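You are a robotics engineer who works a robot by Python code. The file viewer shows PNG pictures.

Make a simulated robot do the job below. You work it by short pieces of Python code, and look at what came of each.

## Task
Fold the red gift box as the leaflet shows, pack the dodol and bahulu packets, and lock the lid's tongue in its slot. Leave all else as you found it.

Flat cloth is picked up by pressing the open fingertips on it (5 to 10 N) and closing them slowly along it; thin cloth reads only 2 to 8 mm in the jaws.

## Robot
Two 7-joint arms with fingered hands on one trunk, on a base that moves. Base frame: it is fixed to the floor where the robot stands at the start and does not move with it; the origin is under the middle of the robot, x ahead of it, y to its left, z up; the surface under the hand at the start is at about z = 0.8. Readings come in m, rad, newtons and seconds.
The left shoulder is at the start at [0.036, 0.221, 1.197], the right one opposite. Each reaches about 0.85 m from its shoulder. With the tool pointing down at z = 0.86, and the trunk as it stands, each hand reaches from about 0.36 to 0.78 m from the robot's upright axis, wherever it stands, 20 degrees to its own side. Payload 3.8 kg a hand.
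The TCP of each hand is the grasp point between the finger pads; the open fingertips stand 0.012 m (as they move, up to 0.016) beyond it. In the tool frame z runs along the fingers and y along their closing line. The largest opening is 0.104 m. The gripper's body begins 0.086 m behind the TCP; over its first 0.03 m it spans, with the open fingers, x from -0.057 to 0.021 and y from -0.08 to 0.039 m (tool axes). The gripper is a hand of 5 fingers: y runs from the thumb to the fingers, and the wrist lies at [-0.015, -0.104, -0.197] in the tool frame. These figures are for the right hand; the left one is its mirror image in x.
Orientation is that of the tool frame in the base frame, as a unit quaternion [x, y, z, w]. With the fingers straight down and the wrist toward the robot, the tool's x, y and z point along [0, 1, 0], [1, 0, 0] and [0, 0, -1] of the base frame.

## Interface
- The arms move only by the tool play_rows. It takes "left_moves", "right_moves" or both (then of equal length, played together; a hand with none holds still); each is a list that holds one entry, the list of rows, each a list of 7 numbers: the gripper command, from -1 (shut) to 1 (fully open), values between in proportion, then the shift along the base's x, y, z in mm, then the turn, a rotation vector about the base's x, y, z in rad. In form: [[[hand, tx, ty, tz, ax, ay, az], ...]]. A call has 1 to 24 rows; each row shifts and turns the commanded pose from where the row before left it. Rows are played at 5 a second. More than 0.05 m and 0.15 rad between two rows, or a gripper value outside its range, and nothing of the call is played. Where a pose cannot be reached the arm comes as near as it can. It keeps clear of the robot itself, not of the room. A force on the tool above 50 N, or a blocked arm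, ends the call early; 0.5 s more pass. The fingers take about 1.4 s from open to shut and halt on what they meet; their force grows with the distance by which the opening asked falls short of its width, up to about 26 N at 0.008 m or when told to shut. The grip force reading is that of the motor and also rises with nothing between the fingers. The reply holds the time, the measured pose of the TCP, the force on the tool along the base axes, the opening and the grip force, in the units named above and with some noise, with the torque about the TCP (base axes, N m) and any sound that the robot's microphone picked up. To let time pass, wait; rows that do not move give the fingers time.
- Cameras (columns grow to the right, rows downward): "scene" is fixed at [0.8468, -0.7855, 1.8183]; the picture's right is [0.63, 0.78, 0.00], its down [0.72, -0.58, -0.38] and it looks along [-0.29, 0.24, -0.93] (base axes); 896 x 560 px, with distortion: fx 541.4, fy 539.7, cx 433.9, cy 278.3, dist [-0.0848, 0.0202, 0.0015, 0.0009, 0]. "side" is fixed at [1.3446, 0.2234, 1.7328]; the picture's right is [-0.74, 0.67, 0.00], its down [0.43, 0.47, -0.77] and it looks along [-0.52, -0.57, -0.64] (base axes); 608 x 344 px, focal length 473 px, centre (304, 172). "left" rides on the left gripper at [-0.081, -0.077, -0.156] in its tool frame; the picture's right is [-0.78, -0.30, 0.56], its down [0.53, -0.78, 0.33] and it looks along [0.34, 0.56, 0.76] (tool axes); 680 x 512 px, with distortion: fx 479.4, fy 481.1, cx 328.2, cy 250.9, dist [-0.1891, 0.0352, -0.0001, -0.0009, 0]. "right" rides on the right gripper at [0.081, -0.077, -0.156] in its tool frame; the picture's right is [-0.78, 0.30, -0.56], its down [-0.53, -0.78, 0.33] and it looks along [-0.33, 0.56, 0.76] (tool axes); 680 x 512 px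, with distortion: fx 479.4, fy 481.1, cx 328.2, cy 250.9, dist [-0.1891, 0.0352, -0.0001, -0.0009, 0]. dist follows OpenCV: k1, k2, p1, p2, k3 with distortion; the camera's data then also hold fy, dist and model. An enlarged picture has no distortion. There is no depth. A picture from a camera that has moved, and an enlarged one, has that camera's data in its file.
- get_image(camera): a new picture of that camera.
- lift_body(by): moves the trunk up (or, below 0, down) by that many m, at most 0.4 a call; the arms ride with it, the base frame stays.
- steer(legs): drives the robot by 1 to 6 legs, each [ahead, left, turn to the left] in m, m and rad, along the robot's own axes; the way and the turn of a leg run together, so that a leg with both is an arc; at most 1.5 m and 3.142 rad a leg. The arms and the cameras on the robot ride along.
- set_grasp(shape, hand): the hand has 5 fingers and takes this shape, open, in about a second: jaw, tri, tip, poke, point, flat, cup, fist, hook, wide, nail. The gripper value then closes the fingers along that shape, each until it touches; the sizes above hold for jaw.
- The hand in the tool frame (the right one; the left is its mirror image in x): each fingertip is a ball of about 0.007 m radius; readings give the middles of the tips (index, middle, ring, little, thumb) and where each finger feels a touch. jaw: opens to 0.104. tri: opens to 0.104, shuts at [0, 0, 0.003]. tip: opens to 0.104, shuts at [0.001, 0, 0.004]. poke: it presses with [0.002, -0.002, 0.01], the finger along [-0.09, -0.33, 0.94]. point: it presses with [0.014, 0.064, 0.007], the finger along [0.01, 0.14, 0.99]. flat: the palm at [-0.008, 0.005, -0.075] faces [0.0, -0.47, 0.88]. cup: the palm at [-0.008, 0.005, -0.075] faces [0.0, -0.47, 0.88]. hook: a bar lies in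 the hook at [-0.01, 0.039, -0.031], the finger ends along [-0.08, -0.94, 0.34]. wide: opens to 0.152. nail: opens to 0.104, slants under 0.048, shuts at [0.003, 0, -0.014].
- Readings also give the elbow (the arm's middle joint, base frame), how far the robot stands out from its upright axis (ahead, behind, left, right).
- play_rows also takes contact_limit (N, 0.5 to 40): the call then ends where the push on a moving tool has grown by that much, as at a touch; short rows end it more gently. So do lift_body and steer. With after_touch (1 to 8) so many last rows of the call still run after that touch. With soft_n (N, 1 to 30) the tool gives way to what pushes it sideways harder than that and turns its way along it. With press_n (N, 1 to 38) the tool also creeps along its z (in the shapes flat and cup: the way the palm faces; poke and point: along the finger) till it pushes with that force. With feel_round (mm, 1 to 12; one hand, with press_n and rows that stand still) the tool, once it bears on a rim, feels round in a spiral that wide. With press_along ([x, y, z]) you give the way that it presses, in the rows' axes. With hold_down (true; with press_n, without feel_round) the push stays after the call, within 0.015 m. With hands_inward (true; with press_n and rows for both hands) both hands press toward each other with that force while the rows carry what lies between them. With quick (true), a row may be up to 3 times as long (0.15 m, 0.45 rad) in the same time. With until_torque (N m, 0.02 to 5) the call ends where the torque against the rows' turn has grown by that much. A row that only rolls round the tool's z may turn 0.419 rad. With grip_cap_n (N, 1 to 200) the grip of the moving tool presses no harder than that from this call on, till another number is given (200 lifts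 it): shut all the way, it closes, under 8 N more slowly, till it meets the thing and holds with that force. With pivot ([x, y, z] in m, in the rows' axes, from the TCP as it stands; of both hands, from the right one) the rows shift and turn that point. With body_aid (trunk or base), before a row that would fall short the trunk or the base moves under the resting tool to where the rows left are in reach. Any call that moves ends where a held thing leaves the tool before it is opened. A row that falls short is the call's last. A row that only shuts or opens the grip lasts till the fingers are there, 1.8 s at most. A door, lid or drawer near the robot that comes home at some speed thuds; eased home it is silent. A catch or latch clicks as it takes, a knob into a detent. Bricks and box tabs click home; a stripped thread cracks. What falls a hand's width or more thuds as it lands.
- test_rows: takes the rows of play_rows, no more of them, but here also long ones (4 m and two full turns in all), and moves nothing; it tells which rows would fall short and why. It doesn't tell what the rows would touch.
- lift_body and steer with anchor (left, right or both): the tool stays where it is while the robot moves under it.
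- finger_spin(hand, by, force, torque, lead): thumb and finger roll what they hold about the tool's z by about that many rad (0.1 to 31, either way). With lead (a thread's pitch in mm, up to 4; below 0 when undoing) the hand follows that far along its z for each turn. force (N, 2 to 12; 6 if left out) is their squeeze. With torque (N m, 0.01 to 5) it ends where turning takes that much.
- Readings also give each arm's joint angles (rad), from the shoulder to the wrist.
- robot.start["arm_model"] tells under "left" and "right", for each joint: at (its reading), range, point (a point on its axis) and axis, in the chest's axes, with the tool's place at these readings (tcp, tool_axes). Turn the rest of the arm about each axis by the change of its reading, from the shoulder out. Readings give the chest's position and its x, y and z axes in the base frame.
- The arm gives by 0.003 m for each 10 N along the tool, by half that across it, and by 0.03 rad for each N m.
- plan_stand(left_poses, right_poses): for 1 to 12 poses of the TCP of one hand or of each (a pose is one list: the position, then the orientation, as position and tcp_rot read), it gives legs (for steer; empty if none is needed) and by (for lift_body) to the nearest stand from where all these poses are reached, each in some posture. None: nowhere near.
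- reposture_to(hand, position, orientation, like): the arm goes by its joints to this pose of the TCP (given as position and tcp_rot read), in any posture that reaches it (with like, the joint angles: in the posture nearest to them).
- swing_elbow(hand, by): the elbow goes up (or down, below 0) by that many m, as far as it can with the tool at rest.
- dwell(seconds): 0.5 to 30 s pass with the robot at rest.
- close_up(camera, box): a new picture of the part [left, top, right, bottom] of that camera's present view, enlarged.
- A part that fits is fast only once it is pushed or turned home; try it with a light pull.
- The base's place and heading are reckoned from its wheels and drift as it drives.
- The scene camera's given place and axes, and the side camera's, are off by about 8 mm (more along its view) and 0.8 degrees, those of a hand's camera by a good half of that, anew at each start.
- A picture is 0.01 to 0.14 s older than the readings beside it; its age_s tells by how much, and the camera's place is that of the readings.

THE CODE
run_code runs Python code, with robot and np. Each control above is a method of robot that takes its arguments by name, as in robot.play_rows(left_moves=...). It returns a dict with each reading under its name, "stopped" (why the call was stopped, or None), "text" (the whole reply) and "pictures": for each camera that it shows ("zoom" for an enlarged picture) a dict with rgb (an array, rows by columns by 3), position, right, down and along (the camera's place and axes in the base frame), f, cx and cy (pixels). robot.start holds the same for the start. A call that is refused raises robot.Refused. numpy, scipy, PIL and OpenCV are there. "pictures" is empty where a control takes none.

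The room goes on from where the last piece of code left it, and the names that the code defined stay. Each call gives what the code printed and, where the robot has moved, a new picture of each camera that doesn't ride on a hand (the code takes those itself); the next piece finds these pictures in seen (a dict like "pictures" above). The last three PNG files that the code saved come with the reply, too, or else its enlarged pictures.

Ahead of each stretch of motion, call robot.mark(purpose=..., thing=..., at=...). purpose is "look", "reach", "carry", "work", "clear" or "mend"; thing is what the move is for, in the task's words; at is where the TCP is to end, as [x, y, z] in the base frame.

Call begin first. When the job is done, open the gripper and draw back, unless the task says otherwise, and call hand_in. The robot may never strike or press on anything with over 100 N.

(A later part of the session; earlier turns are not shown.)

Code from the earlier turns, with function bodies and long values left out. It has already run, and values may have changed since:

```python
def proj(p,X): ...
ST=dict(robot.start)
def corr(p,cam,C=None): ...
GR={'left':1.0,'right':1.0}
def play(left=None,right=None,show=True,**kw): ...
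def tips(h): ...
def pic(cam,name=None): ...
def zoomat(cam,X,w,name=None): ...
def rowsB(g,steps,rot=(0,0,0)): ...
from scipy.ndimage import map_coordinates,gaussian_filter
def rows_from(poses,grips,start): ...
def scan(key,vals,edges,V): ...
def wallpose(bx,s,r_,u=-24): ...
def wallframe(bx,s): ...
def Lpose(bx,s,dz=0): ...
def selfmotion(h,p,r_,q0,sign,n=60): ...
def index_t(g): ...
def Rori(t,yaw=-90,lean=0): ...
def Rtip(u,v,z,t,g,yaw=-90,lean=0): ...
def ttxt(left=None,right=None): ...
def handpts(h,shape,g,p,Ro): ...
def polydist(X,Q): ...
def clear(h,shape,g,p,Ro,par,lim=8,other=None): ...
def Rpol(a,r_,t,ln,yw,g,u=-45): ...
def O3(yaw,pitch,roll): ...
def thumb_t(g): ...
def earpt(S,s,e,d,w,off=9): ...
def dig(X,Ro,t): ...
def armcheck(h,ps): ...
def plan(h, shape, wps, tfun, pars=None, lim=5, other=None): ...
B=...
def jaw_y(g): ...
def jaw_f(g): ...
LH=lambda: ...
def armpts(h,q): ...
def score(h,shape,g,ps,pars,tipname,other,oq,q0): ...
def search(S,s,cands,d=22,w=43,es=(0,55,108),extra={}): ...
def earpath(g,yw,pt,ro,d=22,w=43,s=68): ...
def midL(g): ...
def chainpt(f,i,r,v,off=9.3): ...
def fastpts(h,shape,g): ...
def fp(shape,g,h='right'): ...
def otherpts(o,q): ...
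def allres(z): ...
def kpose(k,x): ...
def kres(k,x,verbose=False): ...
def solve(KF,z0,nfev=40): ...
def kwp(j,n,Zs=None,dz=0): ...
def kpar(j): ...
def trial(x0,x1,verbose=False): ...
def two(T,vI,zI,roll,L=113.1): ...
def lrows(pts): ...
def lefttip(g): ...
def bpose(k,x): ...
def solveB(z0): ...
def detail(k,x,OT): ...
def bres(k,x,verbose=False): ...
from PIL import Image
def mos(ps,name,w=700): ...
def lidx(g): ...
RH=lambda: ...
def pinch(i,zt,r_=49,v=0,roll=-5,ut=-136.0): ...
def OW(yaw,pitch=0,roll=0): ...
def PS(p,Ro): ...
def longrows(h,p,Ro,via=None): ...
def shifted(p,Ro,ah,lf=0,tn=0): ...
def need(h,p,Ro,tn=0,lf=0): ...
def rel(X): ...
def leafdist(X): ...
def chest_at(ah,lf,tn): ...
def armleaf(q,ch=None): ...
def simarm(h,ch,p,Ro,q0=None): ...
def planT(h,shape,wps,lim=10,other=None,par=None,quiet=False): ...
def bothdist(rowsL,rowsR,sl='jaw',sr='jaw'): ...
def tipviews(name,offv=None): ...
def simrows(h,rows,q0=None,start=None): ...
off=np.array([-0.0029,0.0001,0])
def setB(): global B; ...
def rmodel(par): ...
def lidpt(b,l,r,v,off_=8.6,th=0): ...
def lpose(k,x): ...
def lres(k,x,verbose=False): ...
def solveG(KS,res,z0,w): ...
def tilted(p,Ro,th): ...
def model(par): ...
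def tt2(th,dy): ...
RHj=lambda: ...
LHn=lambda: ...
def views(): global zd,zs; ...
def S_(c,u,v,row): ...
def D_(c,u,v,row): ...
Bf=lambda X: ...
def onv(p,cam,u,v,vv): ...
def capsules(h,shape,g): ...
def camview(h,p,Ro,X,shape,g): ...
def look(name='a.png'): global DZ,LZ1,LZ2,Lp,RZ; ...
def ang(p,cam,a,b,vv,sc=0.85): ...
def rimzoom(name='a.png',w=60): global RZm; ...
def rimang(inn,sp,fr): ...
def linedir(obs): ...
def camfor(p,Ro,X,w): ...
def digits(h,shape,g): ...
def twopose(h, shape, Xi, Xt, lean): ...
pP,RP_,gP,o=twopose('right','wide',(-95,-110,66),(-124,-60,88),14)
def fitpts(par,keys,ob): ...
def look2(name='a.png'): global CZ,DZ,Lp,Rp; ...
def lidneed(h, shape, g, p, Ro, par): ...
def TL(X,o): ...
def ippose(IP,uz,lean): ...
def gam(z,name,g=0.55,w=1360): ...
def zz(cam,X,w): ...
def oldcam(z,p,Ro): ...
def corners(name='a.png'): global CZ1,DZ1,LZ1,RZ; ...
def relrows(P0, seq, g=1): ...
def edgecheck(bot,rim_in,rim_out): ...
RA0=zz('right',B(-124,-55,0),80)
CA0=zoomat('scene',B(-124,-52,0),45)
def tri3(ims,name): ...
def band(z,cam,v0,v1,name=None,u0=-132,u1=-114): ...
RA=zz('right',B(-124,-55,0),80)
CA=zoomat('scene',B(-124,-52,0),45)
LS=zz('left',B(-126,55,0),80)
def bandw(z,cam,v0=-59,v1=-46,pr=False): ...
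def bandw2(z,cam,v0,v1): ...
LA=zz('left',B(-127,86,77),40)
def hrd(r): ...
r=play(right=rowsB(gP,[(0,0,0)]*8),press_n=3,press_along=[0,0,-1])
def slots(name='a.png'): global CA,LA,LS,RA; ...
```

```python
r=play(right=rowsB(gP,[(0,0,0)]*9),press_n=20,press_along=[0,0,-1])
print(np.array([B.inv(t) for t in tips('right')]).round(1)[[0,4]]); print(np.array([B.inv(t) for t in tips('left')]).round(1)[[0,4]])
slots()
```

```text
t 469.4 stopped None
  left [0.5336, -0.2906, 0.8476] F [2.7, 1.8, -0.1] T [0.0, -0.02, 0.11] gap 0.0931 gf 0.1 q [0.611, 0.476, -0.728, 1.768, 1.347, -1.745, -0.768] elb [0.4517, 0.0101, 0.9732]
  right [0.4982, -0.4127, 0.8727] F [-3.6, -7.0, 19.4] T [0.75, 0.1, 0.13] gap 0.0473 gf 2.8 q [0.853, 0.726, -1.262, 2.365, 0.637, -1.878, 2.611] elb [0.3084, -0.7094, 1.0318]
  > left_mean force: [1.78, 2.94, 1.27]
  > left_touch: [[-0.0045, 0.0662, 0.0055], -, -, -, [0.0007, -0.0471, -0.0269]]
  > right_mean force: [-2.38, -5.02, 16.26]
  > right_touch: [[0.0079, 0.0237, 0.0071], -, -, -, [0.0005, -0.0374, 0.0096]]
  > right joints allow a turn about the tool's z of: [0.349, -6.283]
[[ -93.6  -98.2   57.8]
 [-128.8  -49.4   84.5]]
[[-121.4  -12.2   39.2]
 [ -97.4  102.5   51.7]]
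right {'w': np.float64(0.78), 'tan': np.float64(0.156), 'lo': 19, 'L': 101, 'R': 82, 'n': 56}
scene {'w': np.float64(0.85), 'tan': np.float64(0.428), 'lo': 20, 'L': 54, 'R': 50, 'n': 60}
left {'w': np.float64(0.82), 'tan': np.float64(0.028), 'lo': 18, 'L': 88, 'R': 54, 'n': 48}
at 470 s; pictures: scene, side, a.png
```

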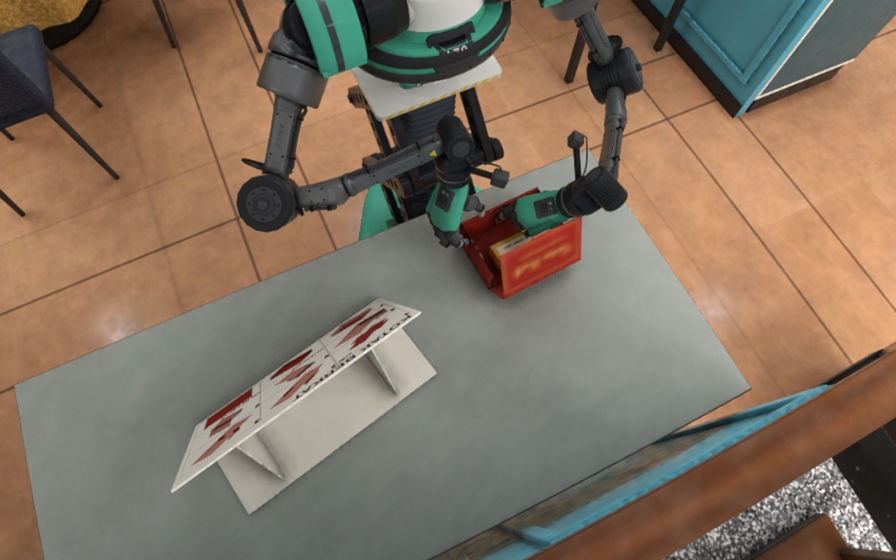

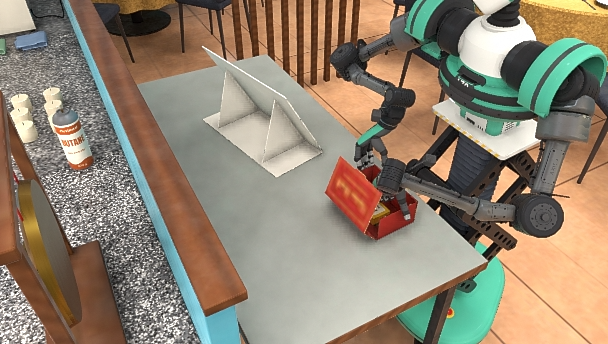

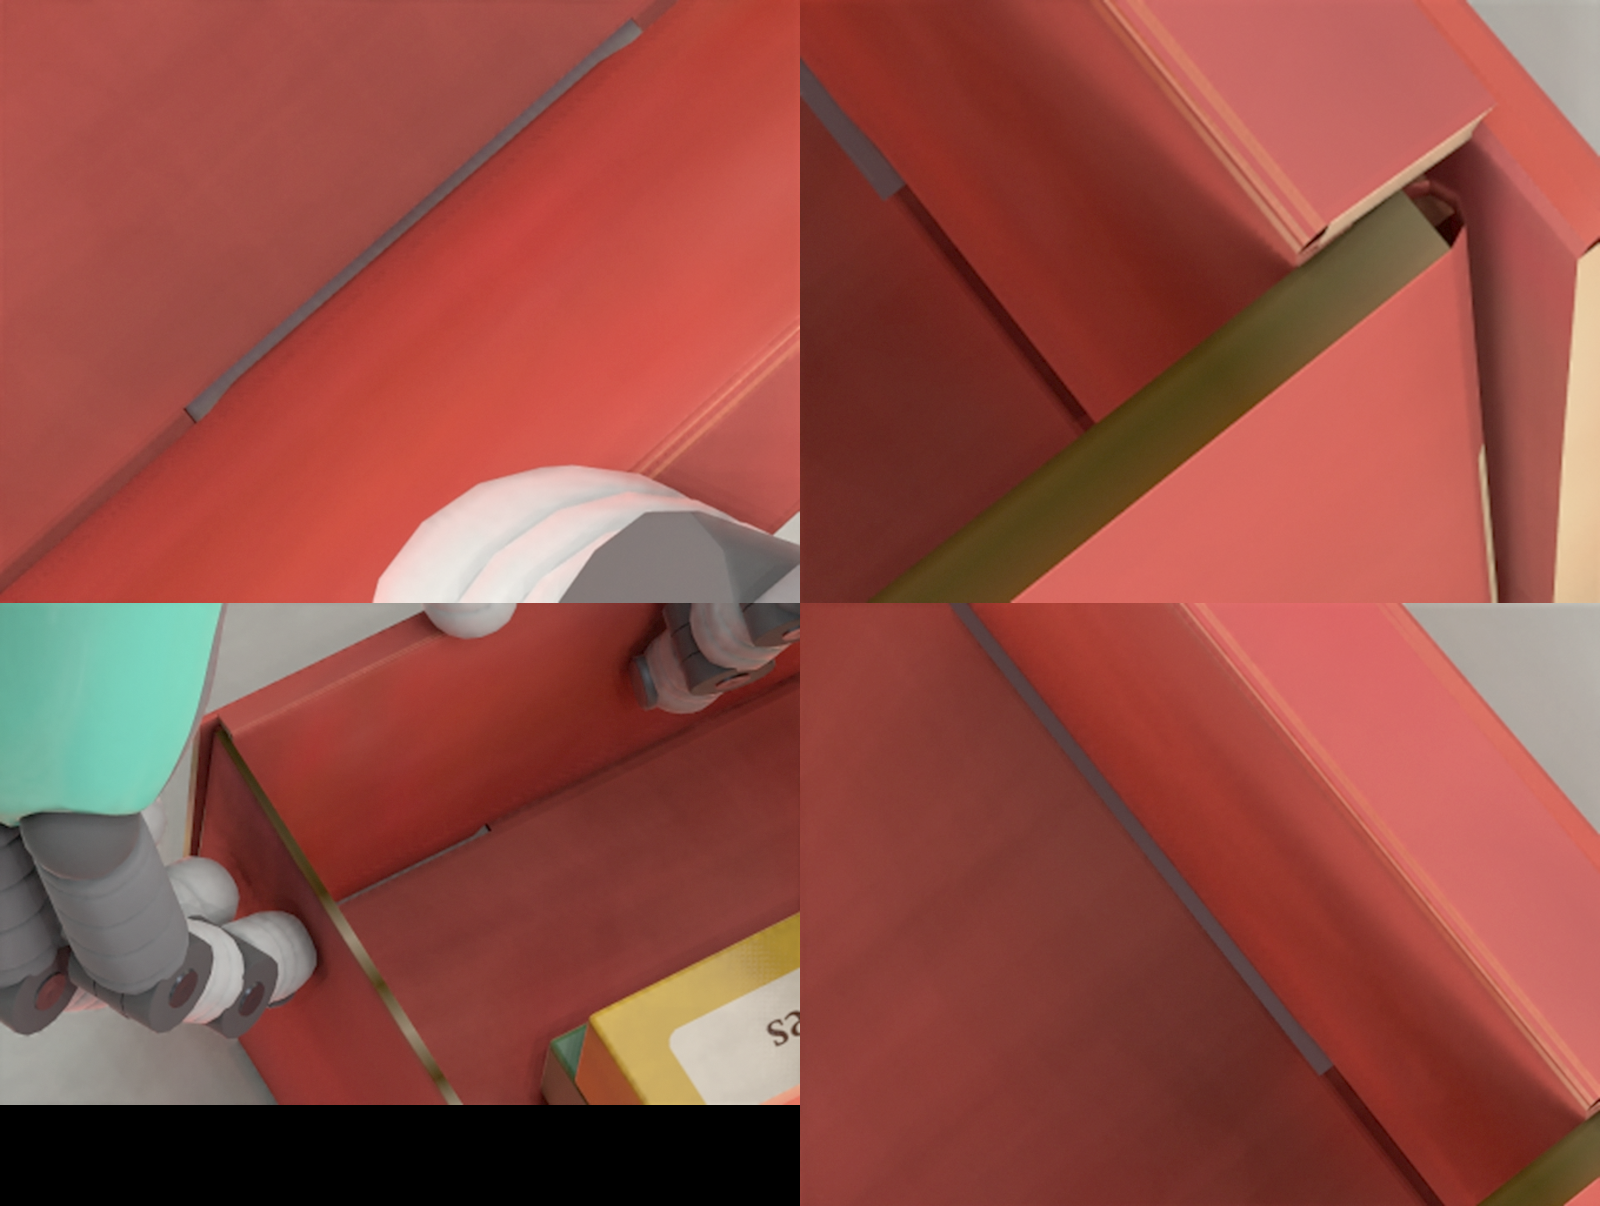

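```python
r=play(right=rowsB(gP,[(0,0,3),(0,0,2.5),(0,-0.8,2),(0,-1.7,0.5),(0,-1,0)]),left=rowsB(1,[(0,0,0),(0,0,0),(0.3,1,0),(0.2,1.2,0),(0,0.8,0)]))
print(np.array([B.inv(t) for t in tips('right')]).round(1)[[0,4]]); print(np.array([B.inv(t) for t in tips('left')]).round(1)[[0,4]])
def slots(name='a.png'):
    global RA,LA,CA,RC
    RA=zz('right',B(-124,-55,0),80);LA=zz('left',B(-128,86,77),50);CA=zoomat('scene',B(-124,-60,10),45);RC=zz('right',B(-126,-88,76),60)
    tri3([RA,LA,CA,RC],name)
slots()
```

```text
t 473.7 stopped None
  left [0.5338, -0.29, 0.847] F [0.3, 0.2, 0.1] T [0.0, -0.04, 0.02] gap 0.0852 gf 0.1 q [0.609, 0.48, -0.726, 1.768, 1.351, -1.747, -0.771] elb [0.4506, 0.0114, 0.9761]
  right [0.497, -0.4141, 0.8755] F [-0.8, 0.6, 4.7] T [0.14, 0.02, 0.0] gap 0.0473 gf 0.0 q [0.855, 0.721, -1.264, 2.372, 0.635, -1.902, 2.613] elb [0.3068, -0.7078, 1.0312]
  > left_touch: [-, -, -, -, [0.0014, -0.045, -0.0281]]
  > right_touch: [-, -, -, -, [0.0008, -0.0318, 0.0076]]
  > left joints allow a turn about the tool's z of: [2.443, -1.92]
  > right joints allow a turn about the tool's z of: [0.349, -0.524]
[[ -94.8 -101.3   60.8]
 [-129.3  -50.7   84.6]]
[[-121.6    1.9   37.5]
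 [ -95.9  101.9   50.3]]
at 474 s; pictures: scene, side, a.png
```

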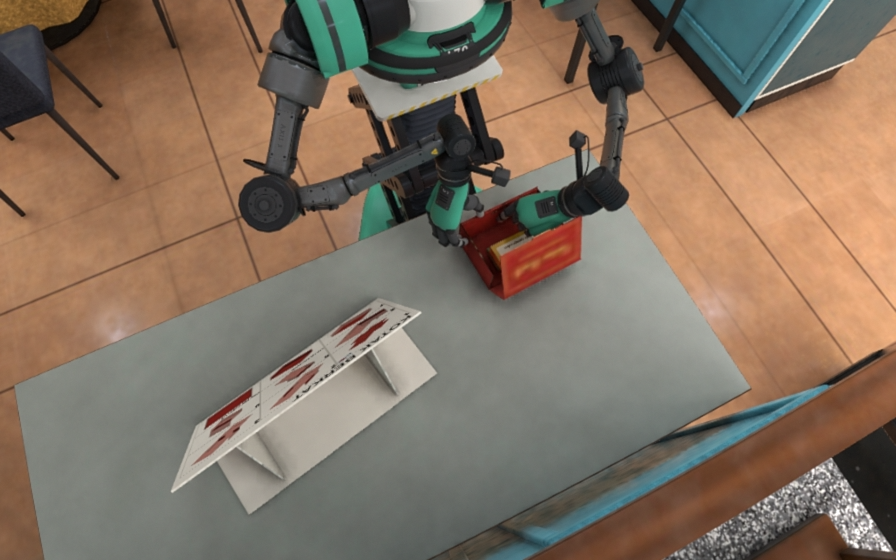

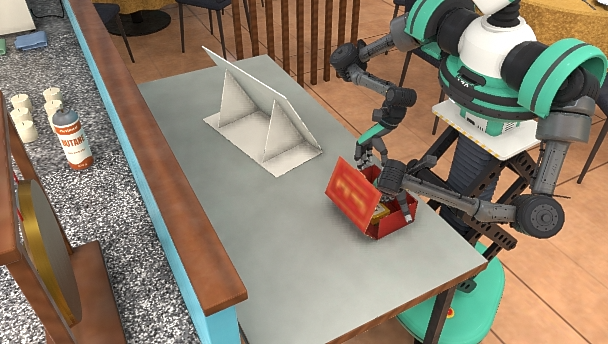

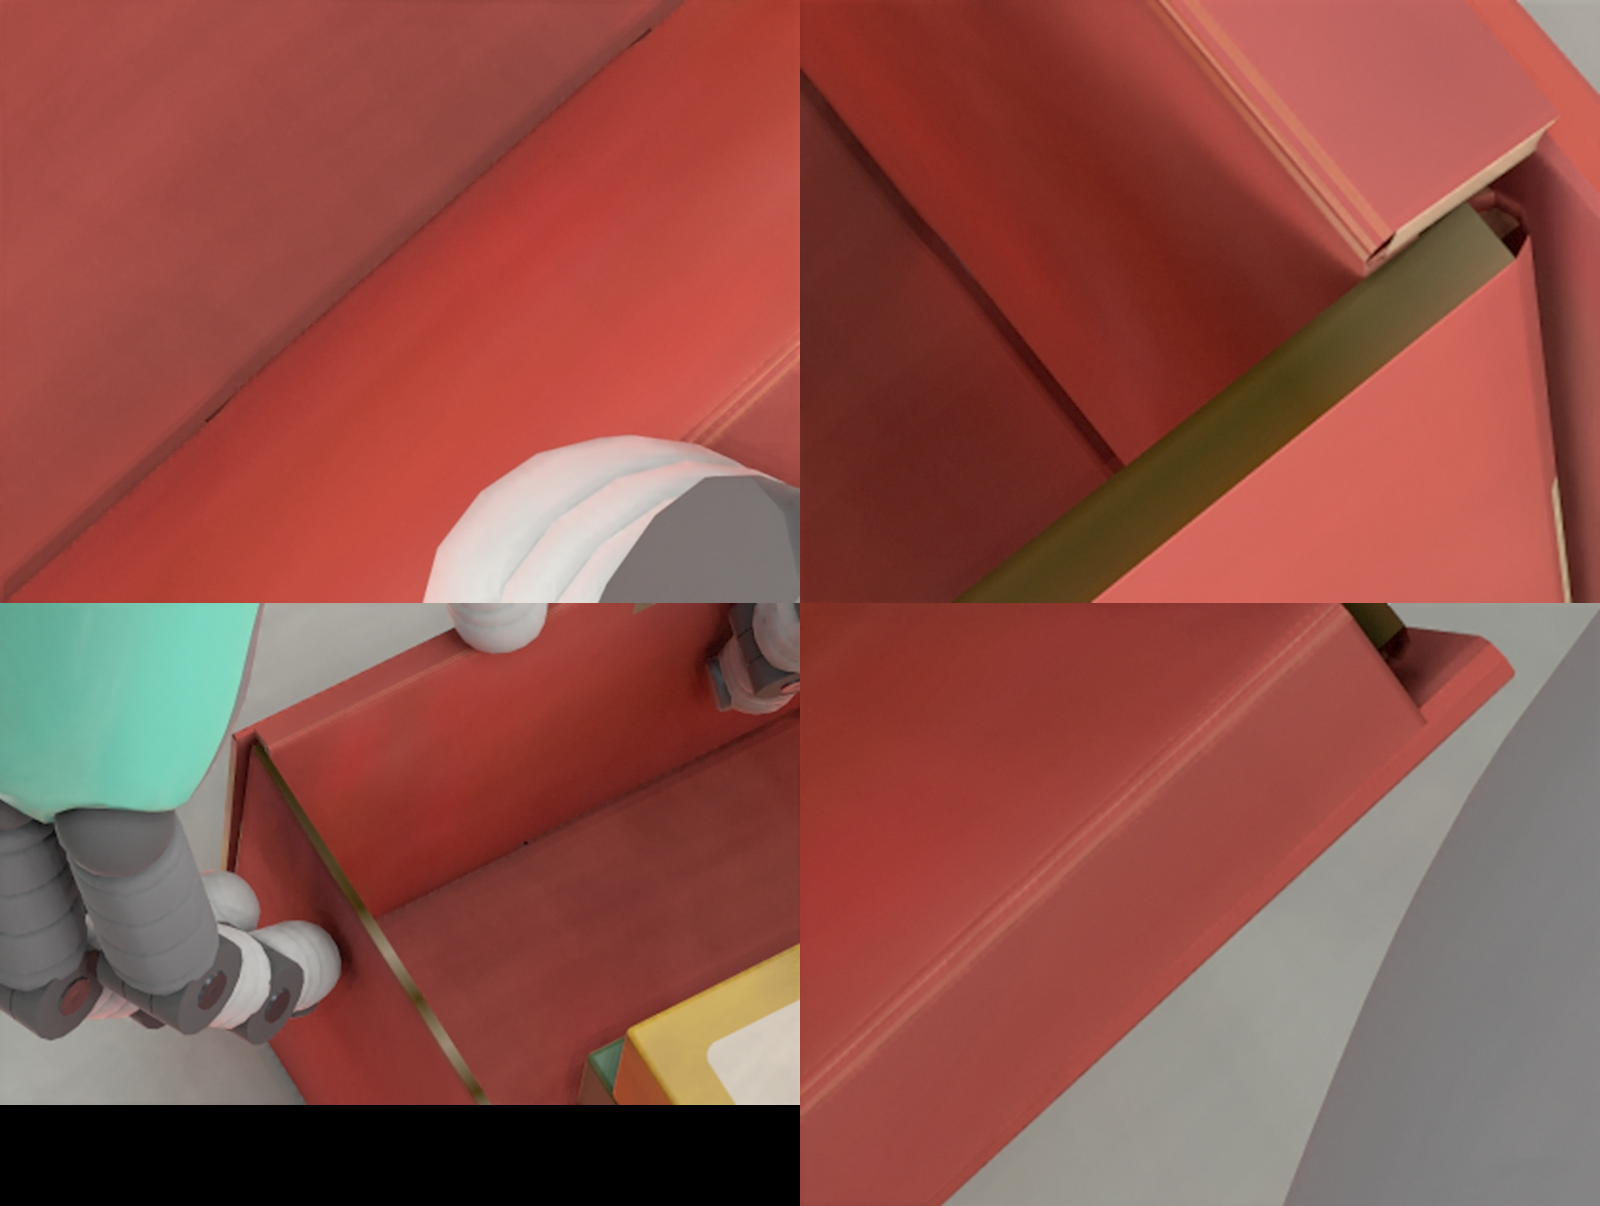

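```python
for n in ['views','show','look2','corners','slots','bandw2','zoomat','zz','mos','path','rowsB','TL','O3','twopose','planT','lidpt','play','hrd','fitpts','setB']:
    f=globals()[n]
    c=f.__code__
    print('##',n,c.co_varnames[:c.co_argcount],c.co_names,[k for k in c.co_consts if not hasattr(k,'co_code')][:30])
look2('a.png')
corners('b.png')
```

```text
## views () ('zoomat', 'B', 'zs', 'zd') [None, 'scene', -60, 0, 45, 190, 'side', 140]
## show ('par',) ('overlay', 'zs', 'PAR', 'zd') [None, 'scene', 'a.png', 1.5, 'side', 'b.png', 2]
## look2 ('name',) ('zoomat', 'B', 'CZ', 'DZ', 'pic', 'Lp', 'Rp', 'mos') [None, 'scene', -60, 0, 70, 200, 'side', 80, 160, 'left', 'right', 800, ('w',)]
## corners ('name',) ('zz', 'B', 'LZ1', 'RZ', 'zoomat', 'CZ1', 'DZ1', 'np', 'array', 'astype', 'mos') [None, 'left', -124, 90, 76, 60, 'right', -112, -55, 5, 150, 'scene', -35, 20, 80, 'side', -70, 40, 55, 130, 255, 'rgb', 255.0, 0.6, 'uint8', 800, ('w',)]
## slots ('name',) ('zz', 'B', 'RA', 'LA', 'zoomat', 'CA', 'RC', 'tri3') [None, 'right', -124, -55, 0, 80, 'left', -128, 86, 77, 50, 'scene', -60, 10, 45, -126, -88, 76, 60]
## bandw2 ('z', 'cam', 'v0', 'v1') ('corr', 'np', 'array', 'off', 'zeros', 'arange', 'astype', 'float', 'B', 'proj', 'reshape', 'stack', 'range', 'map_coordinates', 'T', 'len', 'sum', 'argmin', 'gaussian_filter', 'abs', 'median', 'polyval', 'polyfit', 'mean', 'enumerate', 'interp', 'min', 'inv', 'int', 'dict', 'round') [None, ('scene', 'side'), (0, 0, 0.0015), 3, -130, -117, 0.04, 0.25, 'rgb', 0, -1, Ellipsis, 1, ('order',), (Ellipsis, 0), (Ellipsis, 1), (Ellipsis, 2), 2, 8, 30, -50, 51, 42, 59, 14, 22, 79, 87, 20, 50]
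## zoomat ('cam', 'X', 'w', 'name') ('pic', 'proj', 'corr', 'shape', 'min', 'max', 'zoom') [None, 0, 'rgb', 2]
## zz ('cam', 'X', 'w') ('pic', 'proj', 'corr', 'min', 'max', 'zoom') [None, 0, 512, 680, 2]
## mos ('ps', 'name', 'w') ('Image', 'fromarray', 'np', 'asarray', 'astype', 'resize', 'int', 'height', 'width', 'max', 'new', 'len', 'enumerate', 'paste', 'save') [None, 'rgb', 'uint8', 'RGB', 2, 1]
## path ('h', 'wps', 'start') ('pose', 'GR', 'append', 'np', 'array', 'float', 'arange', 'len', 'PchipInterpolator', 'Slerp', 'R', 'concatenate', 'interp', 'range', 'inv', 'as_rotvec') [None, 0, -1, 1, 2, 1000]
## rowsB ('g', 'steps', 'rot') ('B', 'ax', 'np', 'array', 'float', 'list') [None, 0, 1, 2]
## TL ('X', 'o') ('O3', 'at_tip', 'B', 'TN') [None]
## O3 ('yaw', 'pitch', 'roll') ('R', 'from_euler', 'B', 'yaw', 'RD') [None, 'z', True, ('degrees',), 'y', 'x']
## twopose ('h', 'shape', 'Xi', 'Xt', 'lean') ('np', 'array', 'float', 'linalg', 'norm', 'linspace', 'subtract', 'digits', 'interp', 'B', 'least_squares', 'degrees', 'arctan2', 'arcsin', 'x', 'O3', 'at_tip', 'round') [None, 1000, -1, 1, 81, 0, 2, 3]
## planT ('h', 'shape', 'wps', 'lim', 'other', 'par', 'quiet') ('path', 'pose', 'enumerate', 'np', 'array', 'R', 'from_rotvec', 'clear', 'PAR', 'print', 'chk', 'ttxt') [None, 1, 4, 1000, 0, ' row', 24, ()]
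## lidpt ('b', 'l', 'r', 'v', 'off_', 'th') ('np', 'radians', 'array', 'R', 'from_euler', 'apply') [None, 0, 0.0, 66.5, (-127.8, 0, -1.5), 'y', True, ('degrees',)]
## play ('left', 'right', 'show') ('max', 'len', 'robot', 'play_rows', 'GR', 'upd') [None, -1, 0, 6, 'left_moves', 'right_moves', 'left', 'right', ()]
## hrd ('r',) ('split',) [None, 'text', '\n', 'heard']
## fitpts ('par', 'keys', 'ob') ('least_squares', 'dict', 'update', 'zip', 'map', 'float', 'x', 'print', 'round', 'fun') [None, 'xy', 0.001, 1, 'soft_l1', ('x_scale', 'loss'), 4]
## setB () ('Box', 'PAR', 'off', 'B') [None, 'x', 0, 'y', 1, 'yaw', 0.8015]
at 474 s; pictures: a.png, b.png
```

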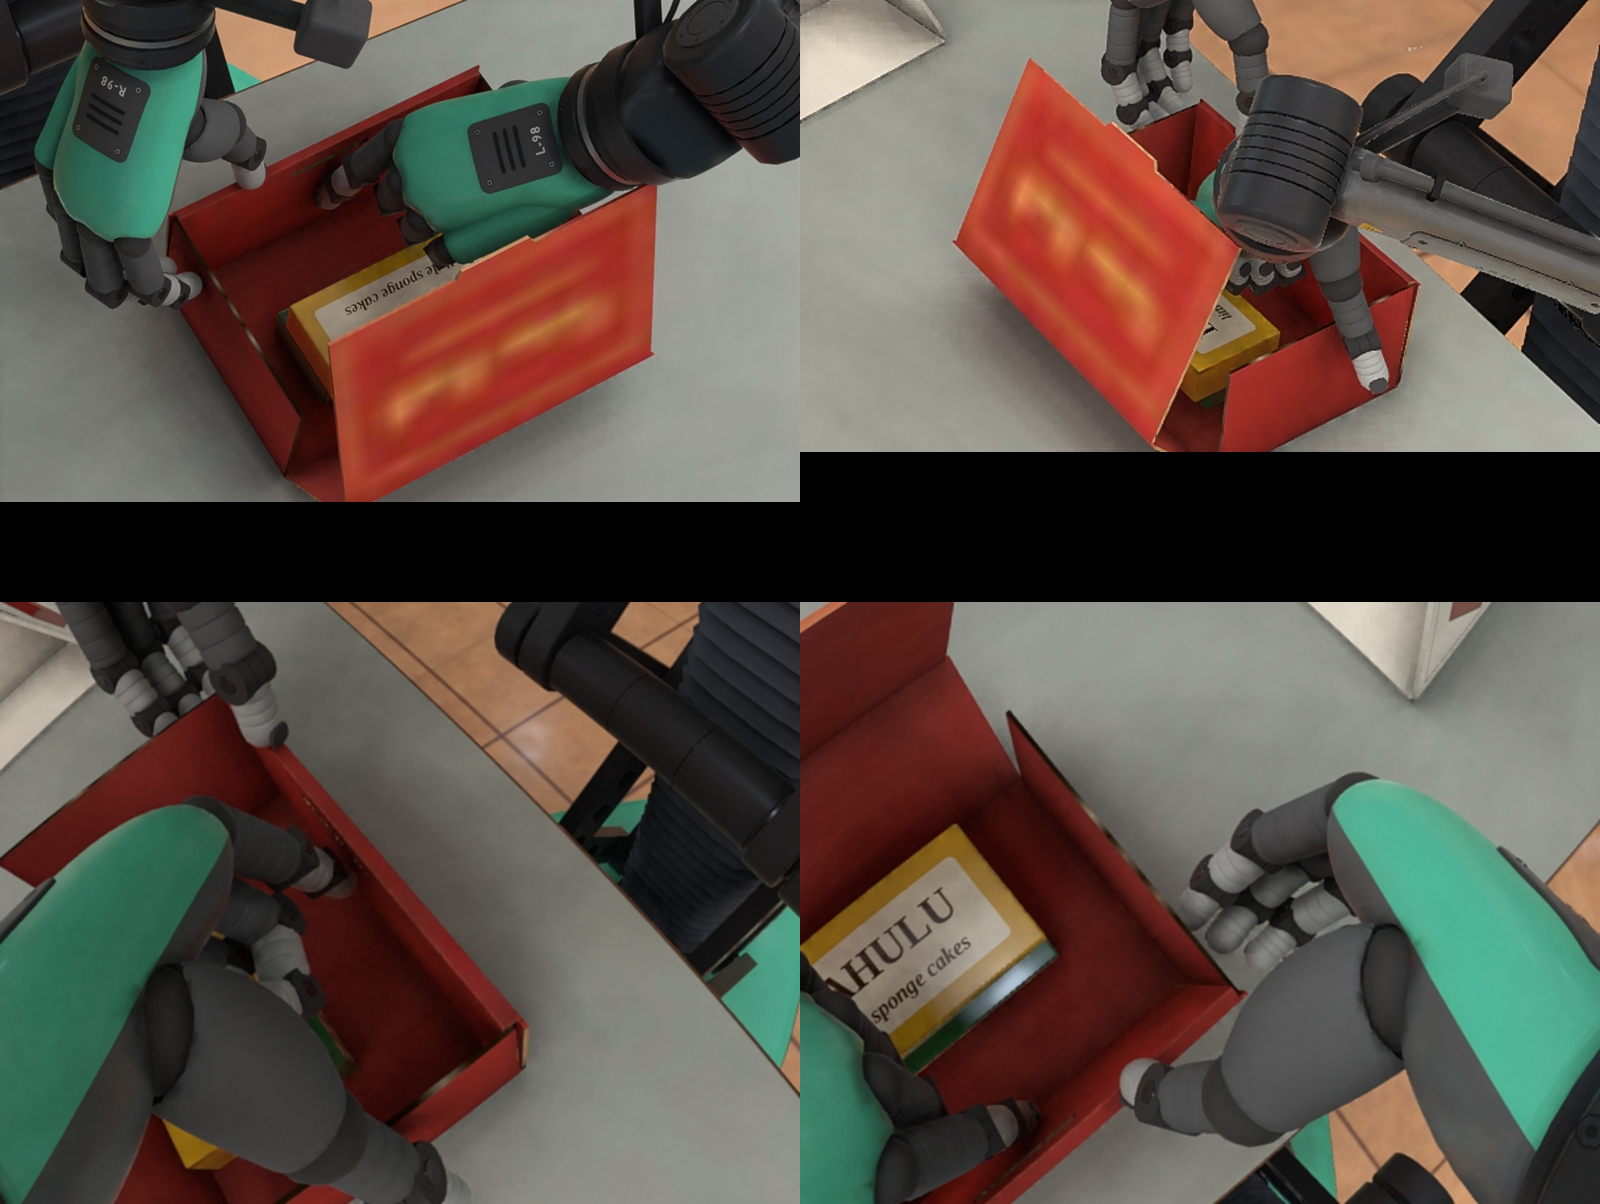

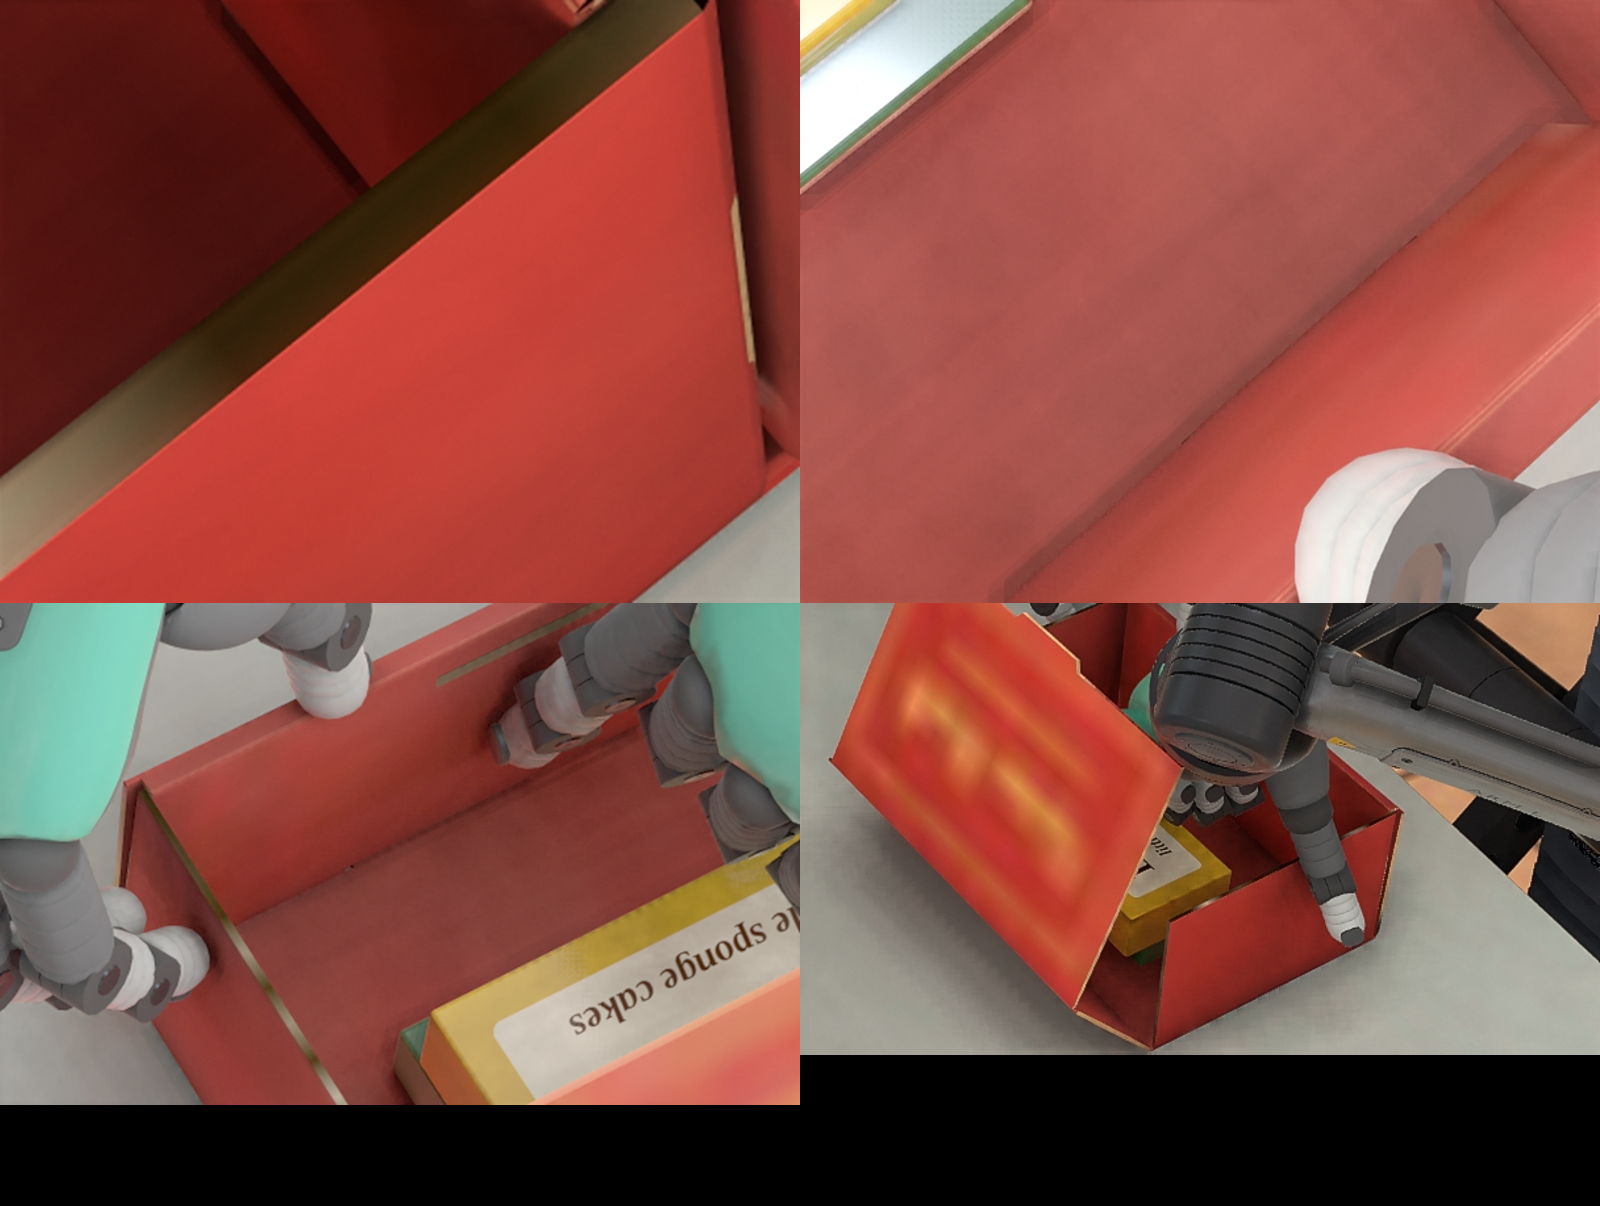

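```python
slots('a.png')
print(ST['text'])
```

```text
time: 473.7
left_position: [0.5338, -0.29, 0.847]
left_tcp_rot: [0.96, -0.216, -0.155, -0.084]
left_contact_force: [0.3, 0.2, 0.1]
left_wrist_torque: [0.0, -0.04, 0.02]
left_finger_gap: 0.0852
left_grasp_force: 0.1
left_shape: nail
left_fingertips: [[-0.0022, 0.0491, 0.0044], [0.0092, -0.0041, -0.0464], [0.0253, -0.0063, -0.0553], [0.0373, -0.008, -0.062], [0.0005, -0.0548, 0.0002]]
left_touch: [-, -, -, -, [0.0014, -0.045, -0.0281]]
left_joint angles: [0.609, 0.48, -0.726, 1.768, 1.351, -1.747, -0.771]
left_elbow: [0.4506, 0.0114, 0.9761]
right_position: [0.497, -0.4141, 0.8755]
right_tcp_rot: [0.969, 0.101, 0.097, -0.204]
right_contact_force: [-0.8, 0.6, 4.7]
right_wrist_torque: [0.14, 0.02, 0.0]
right_finger_gap: 0.0473
right_grasp_force: 0.0
right_shape: wide
right_fingertips: [[0.0057, 0.03, 0.0036], [-0.0111, 0.03, 0.0043], [-0.0269, 0.0299, 0.0], [-0.0424, 0.032, -0.0112], [-0.0002, -0.0354, 0.003]]
right_touch: [-, -, -, -, [0.0008, -0.0318, 0.0076]]
right_joint angles: [0.855, 0.721, -1.264, 2.372, 0.635, -1.902, 2.613]
right_elbow: [0.3068, -0.7078, 1.0312]
left joints allow a turn about the tool's z of: [2.443, -1.92]
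right joints allow a turn about the tool's z of: [0.349, -0.524]
trunk travel left (down, up): [-0.273, 0.184]
robot x, y, heading: [0.1923, -0.2775, -0.226]
stands out: [0.497, 0.36, 0.415, 0.451]
chest position: [0.1877, -0.2755, 1.201]
chest axes: [[0.9717, -0.2184, -0.0901], [0.2193, 0.9757, -0.0002], [0.088, -0.0196, 0.9959]]
at 474 s; pictures: a.png
```

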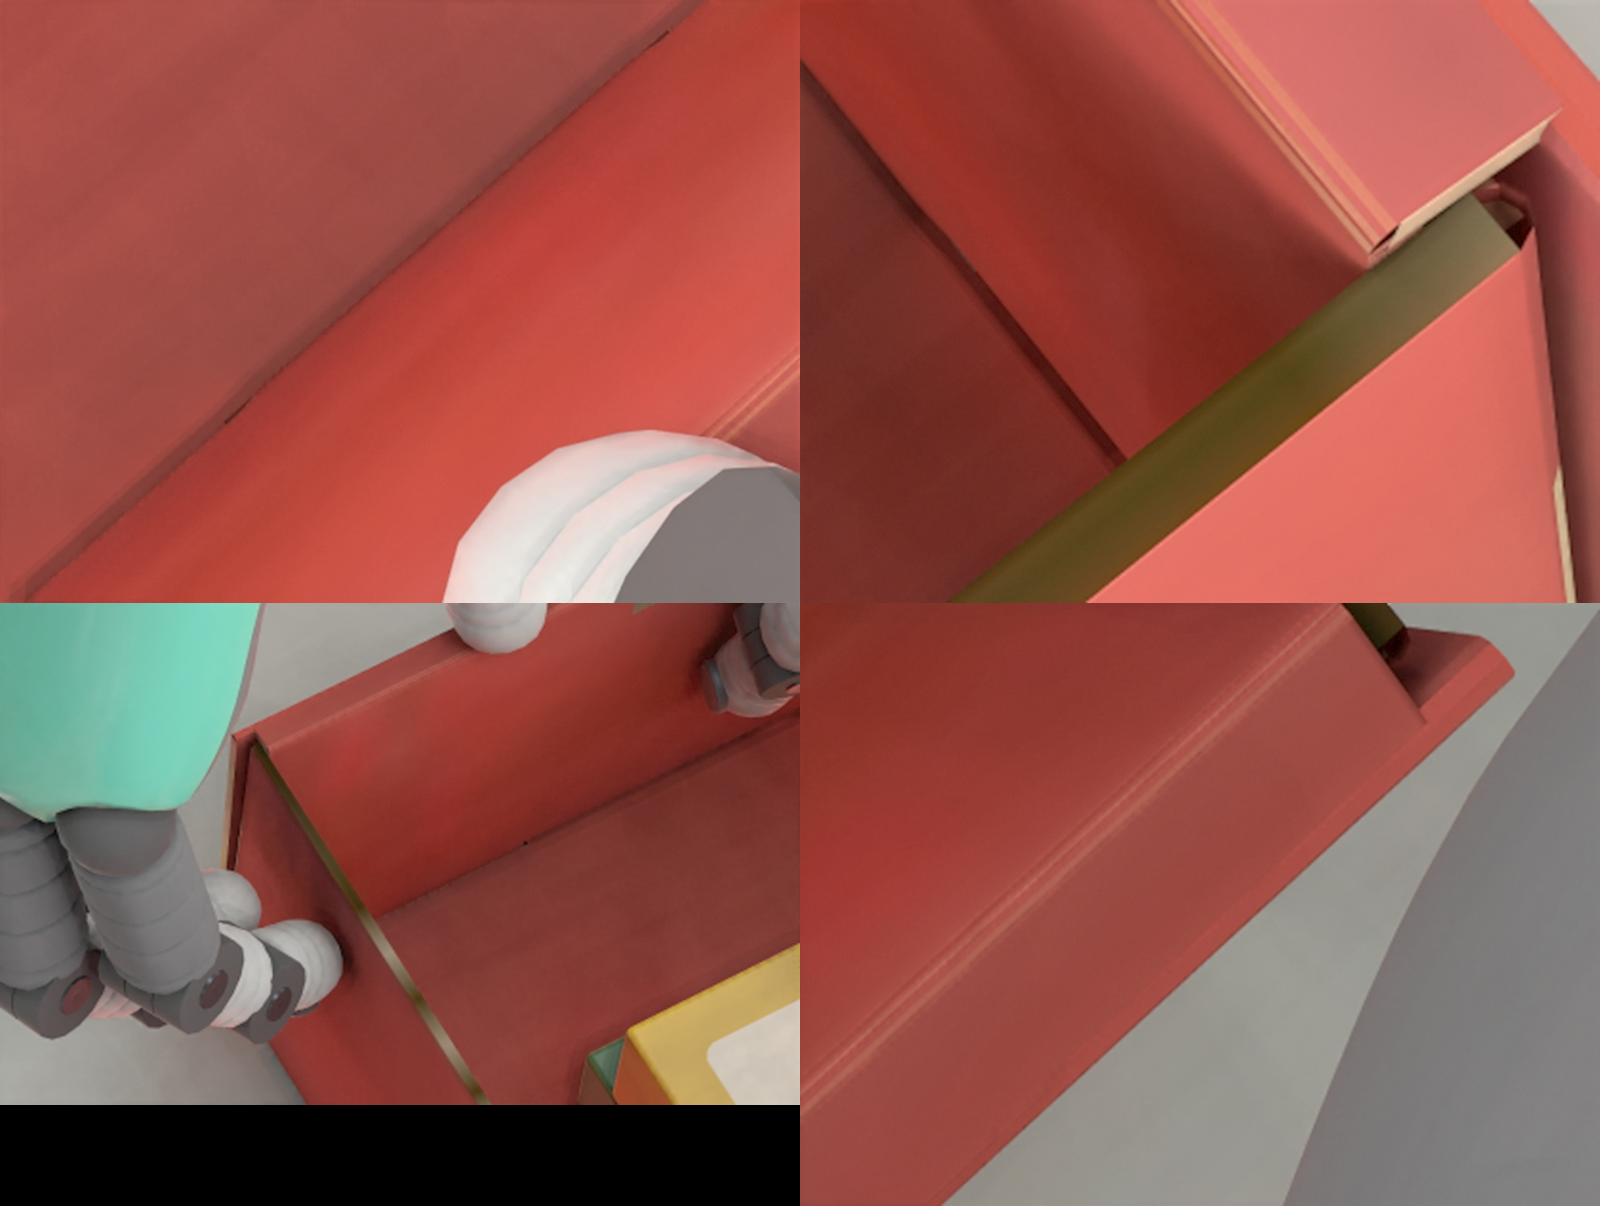

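```python
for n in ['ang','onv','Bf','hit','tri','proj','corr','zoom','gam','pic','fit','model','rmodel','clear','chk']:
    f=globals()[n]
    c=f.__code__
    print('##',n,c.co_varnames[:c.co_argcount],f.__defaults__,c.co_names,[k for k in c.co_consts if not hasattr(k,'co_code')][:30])
print(type(B),[k for k in dir(B) if not k.startswith('__')])
Lp=pic('left');Rp=pic('right')
print(B.inv(corr(Lp,'left')['position']),B.inv(corr(Rp,'right')['position']))
z=zz('left',B(-128,88,77),40)
print(z['rgb'].shape,z['f'])
Image.fromarray(z['rgb']).resize((1360,1024),Image.BICUBIC).save('a.png')
LZ0=z
```

```text
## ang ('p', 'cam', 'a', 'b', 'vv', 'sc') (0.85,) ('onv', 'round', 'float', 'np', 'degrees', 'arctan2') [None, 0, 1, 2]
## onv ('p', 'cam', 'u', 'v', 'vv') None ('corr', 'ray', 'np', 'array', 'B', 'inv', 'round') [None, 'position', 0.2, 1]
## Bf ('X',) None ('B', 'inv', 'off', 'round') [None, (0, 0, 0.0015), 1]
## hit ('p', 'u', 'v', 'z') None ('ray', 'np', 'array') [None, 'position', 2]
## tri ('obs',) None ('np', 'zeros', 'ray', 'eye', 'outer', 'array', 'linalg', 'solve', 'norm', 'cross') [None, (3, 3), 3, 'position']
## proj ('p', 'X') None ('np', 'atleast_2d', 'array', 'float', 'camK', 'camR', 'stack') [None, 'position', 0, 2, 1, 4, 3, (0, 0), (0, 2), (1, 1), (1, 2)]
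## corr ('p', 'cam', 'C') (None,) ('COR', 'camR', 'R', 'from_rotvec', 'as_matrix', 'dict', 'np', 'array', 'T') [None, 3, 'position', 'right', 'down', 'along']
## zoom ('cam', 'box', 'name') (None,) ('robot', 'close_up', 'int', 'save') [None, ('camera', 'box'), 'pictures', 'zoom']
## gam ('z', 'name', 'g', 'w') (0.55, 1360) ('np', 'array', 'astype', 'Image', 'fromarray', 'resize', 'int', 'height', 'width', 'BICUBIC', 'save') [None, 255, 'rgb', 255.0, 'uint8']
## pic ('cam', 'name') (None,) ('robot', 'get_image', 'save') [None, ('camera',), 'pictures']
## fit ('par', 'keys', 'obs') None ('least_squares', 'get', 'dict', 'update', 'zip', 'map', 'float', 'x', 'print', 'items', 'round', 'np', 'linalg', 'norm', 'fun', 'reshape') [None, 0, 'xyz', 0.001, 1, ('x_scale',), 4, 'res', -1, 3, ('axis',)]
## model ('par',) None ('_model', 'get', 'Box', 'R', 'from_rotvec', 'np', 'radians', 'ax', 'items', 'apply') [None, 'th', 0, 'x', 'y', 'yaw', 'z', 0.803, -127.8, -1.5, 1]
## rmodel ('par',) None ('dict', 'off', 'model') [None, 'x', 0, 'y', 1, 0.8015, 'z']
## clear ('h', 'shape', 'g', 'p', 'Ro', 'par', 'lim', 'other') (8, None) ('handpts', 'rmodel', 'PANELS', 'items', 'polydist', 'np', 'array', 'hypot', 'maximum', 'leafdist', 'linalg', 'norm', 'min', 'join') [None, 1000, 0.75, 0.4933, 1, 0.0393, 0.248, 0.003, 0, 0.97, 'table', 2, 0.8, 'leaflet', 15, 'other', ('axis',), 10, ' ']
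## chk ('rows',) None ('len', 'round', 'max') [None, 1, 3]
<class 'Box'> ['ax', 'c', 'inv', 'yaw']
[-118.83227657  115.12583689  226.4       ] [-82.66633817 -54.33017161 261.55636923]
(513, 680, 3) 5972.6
at 474 s; pictures: a.png
```

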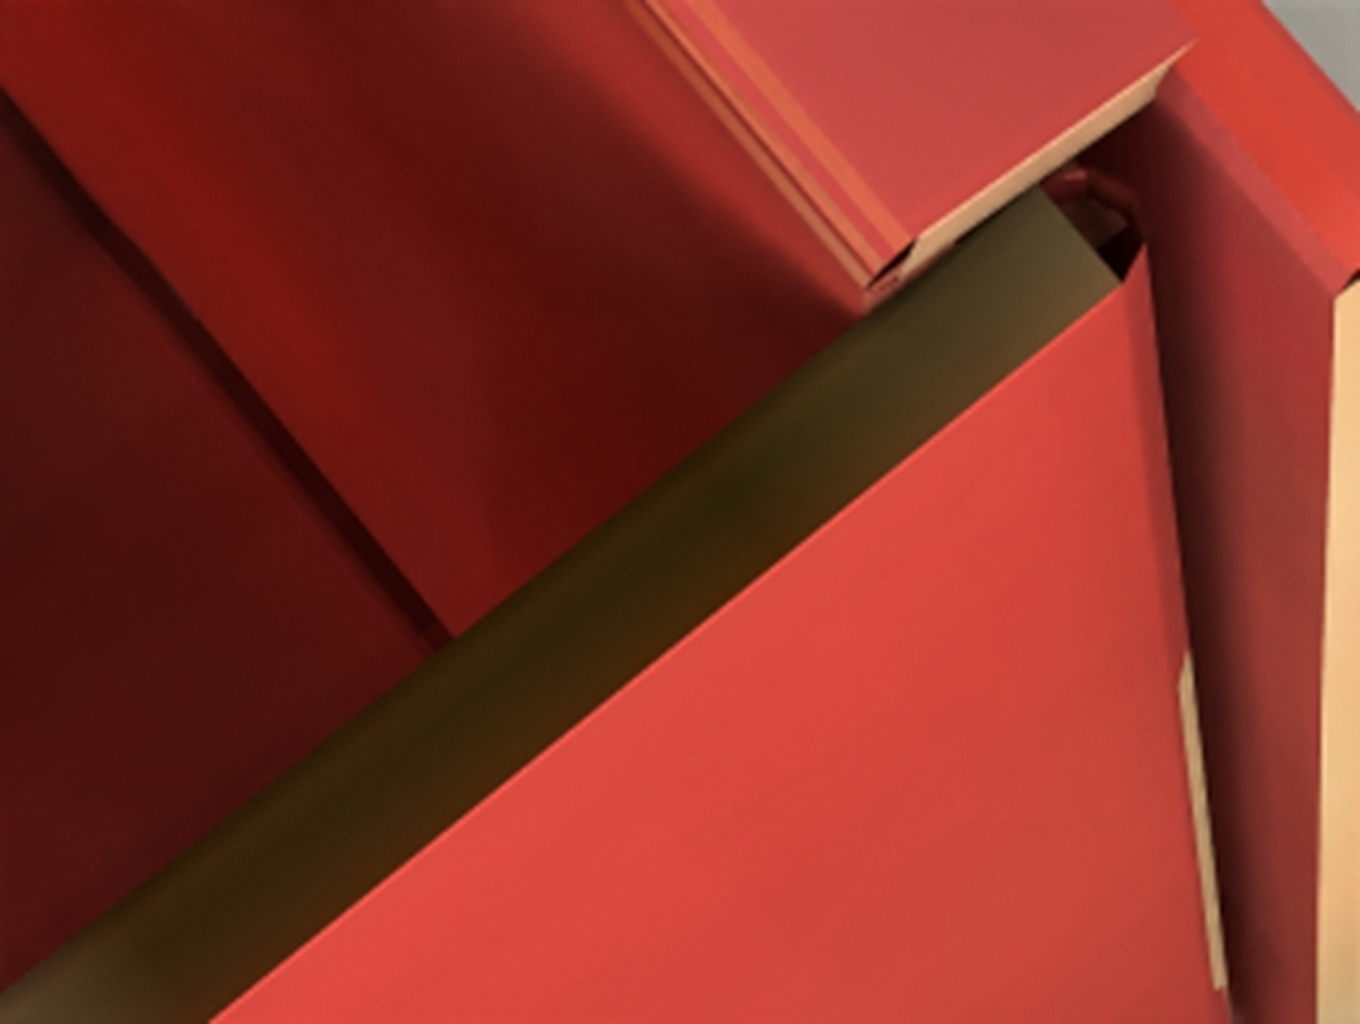

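```python
robot.mark(purpose='mend',thing='front wall of the gift box',at=[0.497,-0.414,0.881])
L=rowsB(GR['left'],[(0,1,0),(0,1,0),(0,0,0),(0,0,0)])
Rr=rowsB(GR['right'],[(0,0,3),(0,0,3),(0,0,0),(0,0,0)])
r=play(L,Rr); print(hrd(r))
slots('a.png')
```

```text
t 475.7 stopped None
  left [0.533, -0.287, 0.8471] F [0.5, 0.9, -0.2] T [-0.04, -0.03, 0.04] gap 0.1023 gf 0.0 q [0.606, 0.485, -0.723, 1.773, 1.353, -1.747, -0.775] elb [0.4484, 0.0127, 0.9766]
  right [0.4971, -0.4145, 0.8768] F [-0.1, 0.1, -0.2] T [0.0, -0.03, -0.04] gap 0.0455 gf 0.0 q [0.86, 0.714, -1.255, 2.374, 0.646, -1.922, 2.613] elb [0.3124, -0.7019, 1.0302]
  > left_mean force: [0.26, 0.62, 1.3]
  > left_touch: [[-0.0059, 0.061, 0.0057], -, -, -, [0.0011, -0.0405, -0.0285]]
  > right_mean force: [-0.46, -0.48, 0.46]
  > right_touch: [[0.0083, 0.0246, 0.0063], -, -, -, [-0.0018, -0.0259, 0.0085]]
  > left joints allow a turn about the tool's z of: [2.443, -1.92]
  > right joints allow a turn about the tool's z of: [0.349, -0.524]
[]
at 476 s; pictures: scene, side, a.png
```

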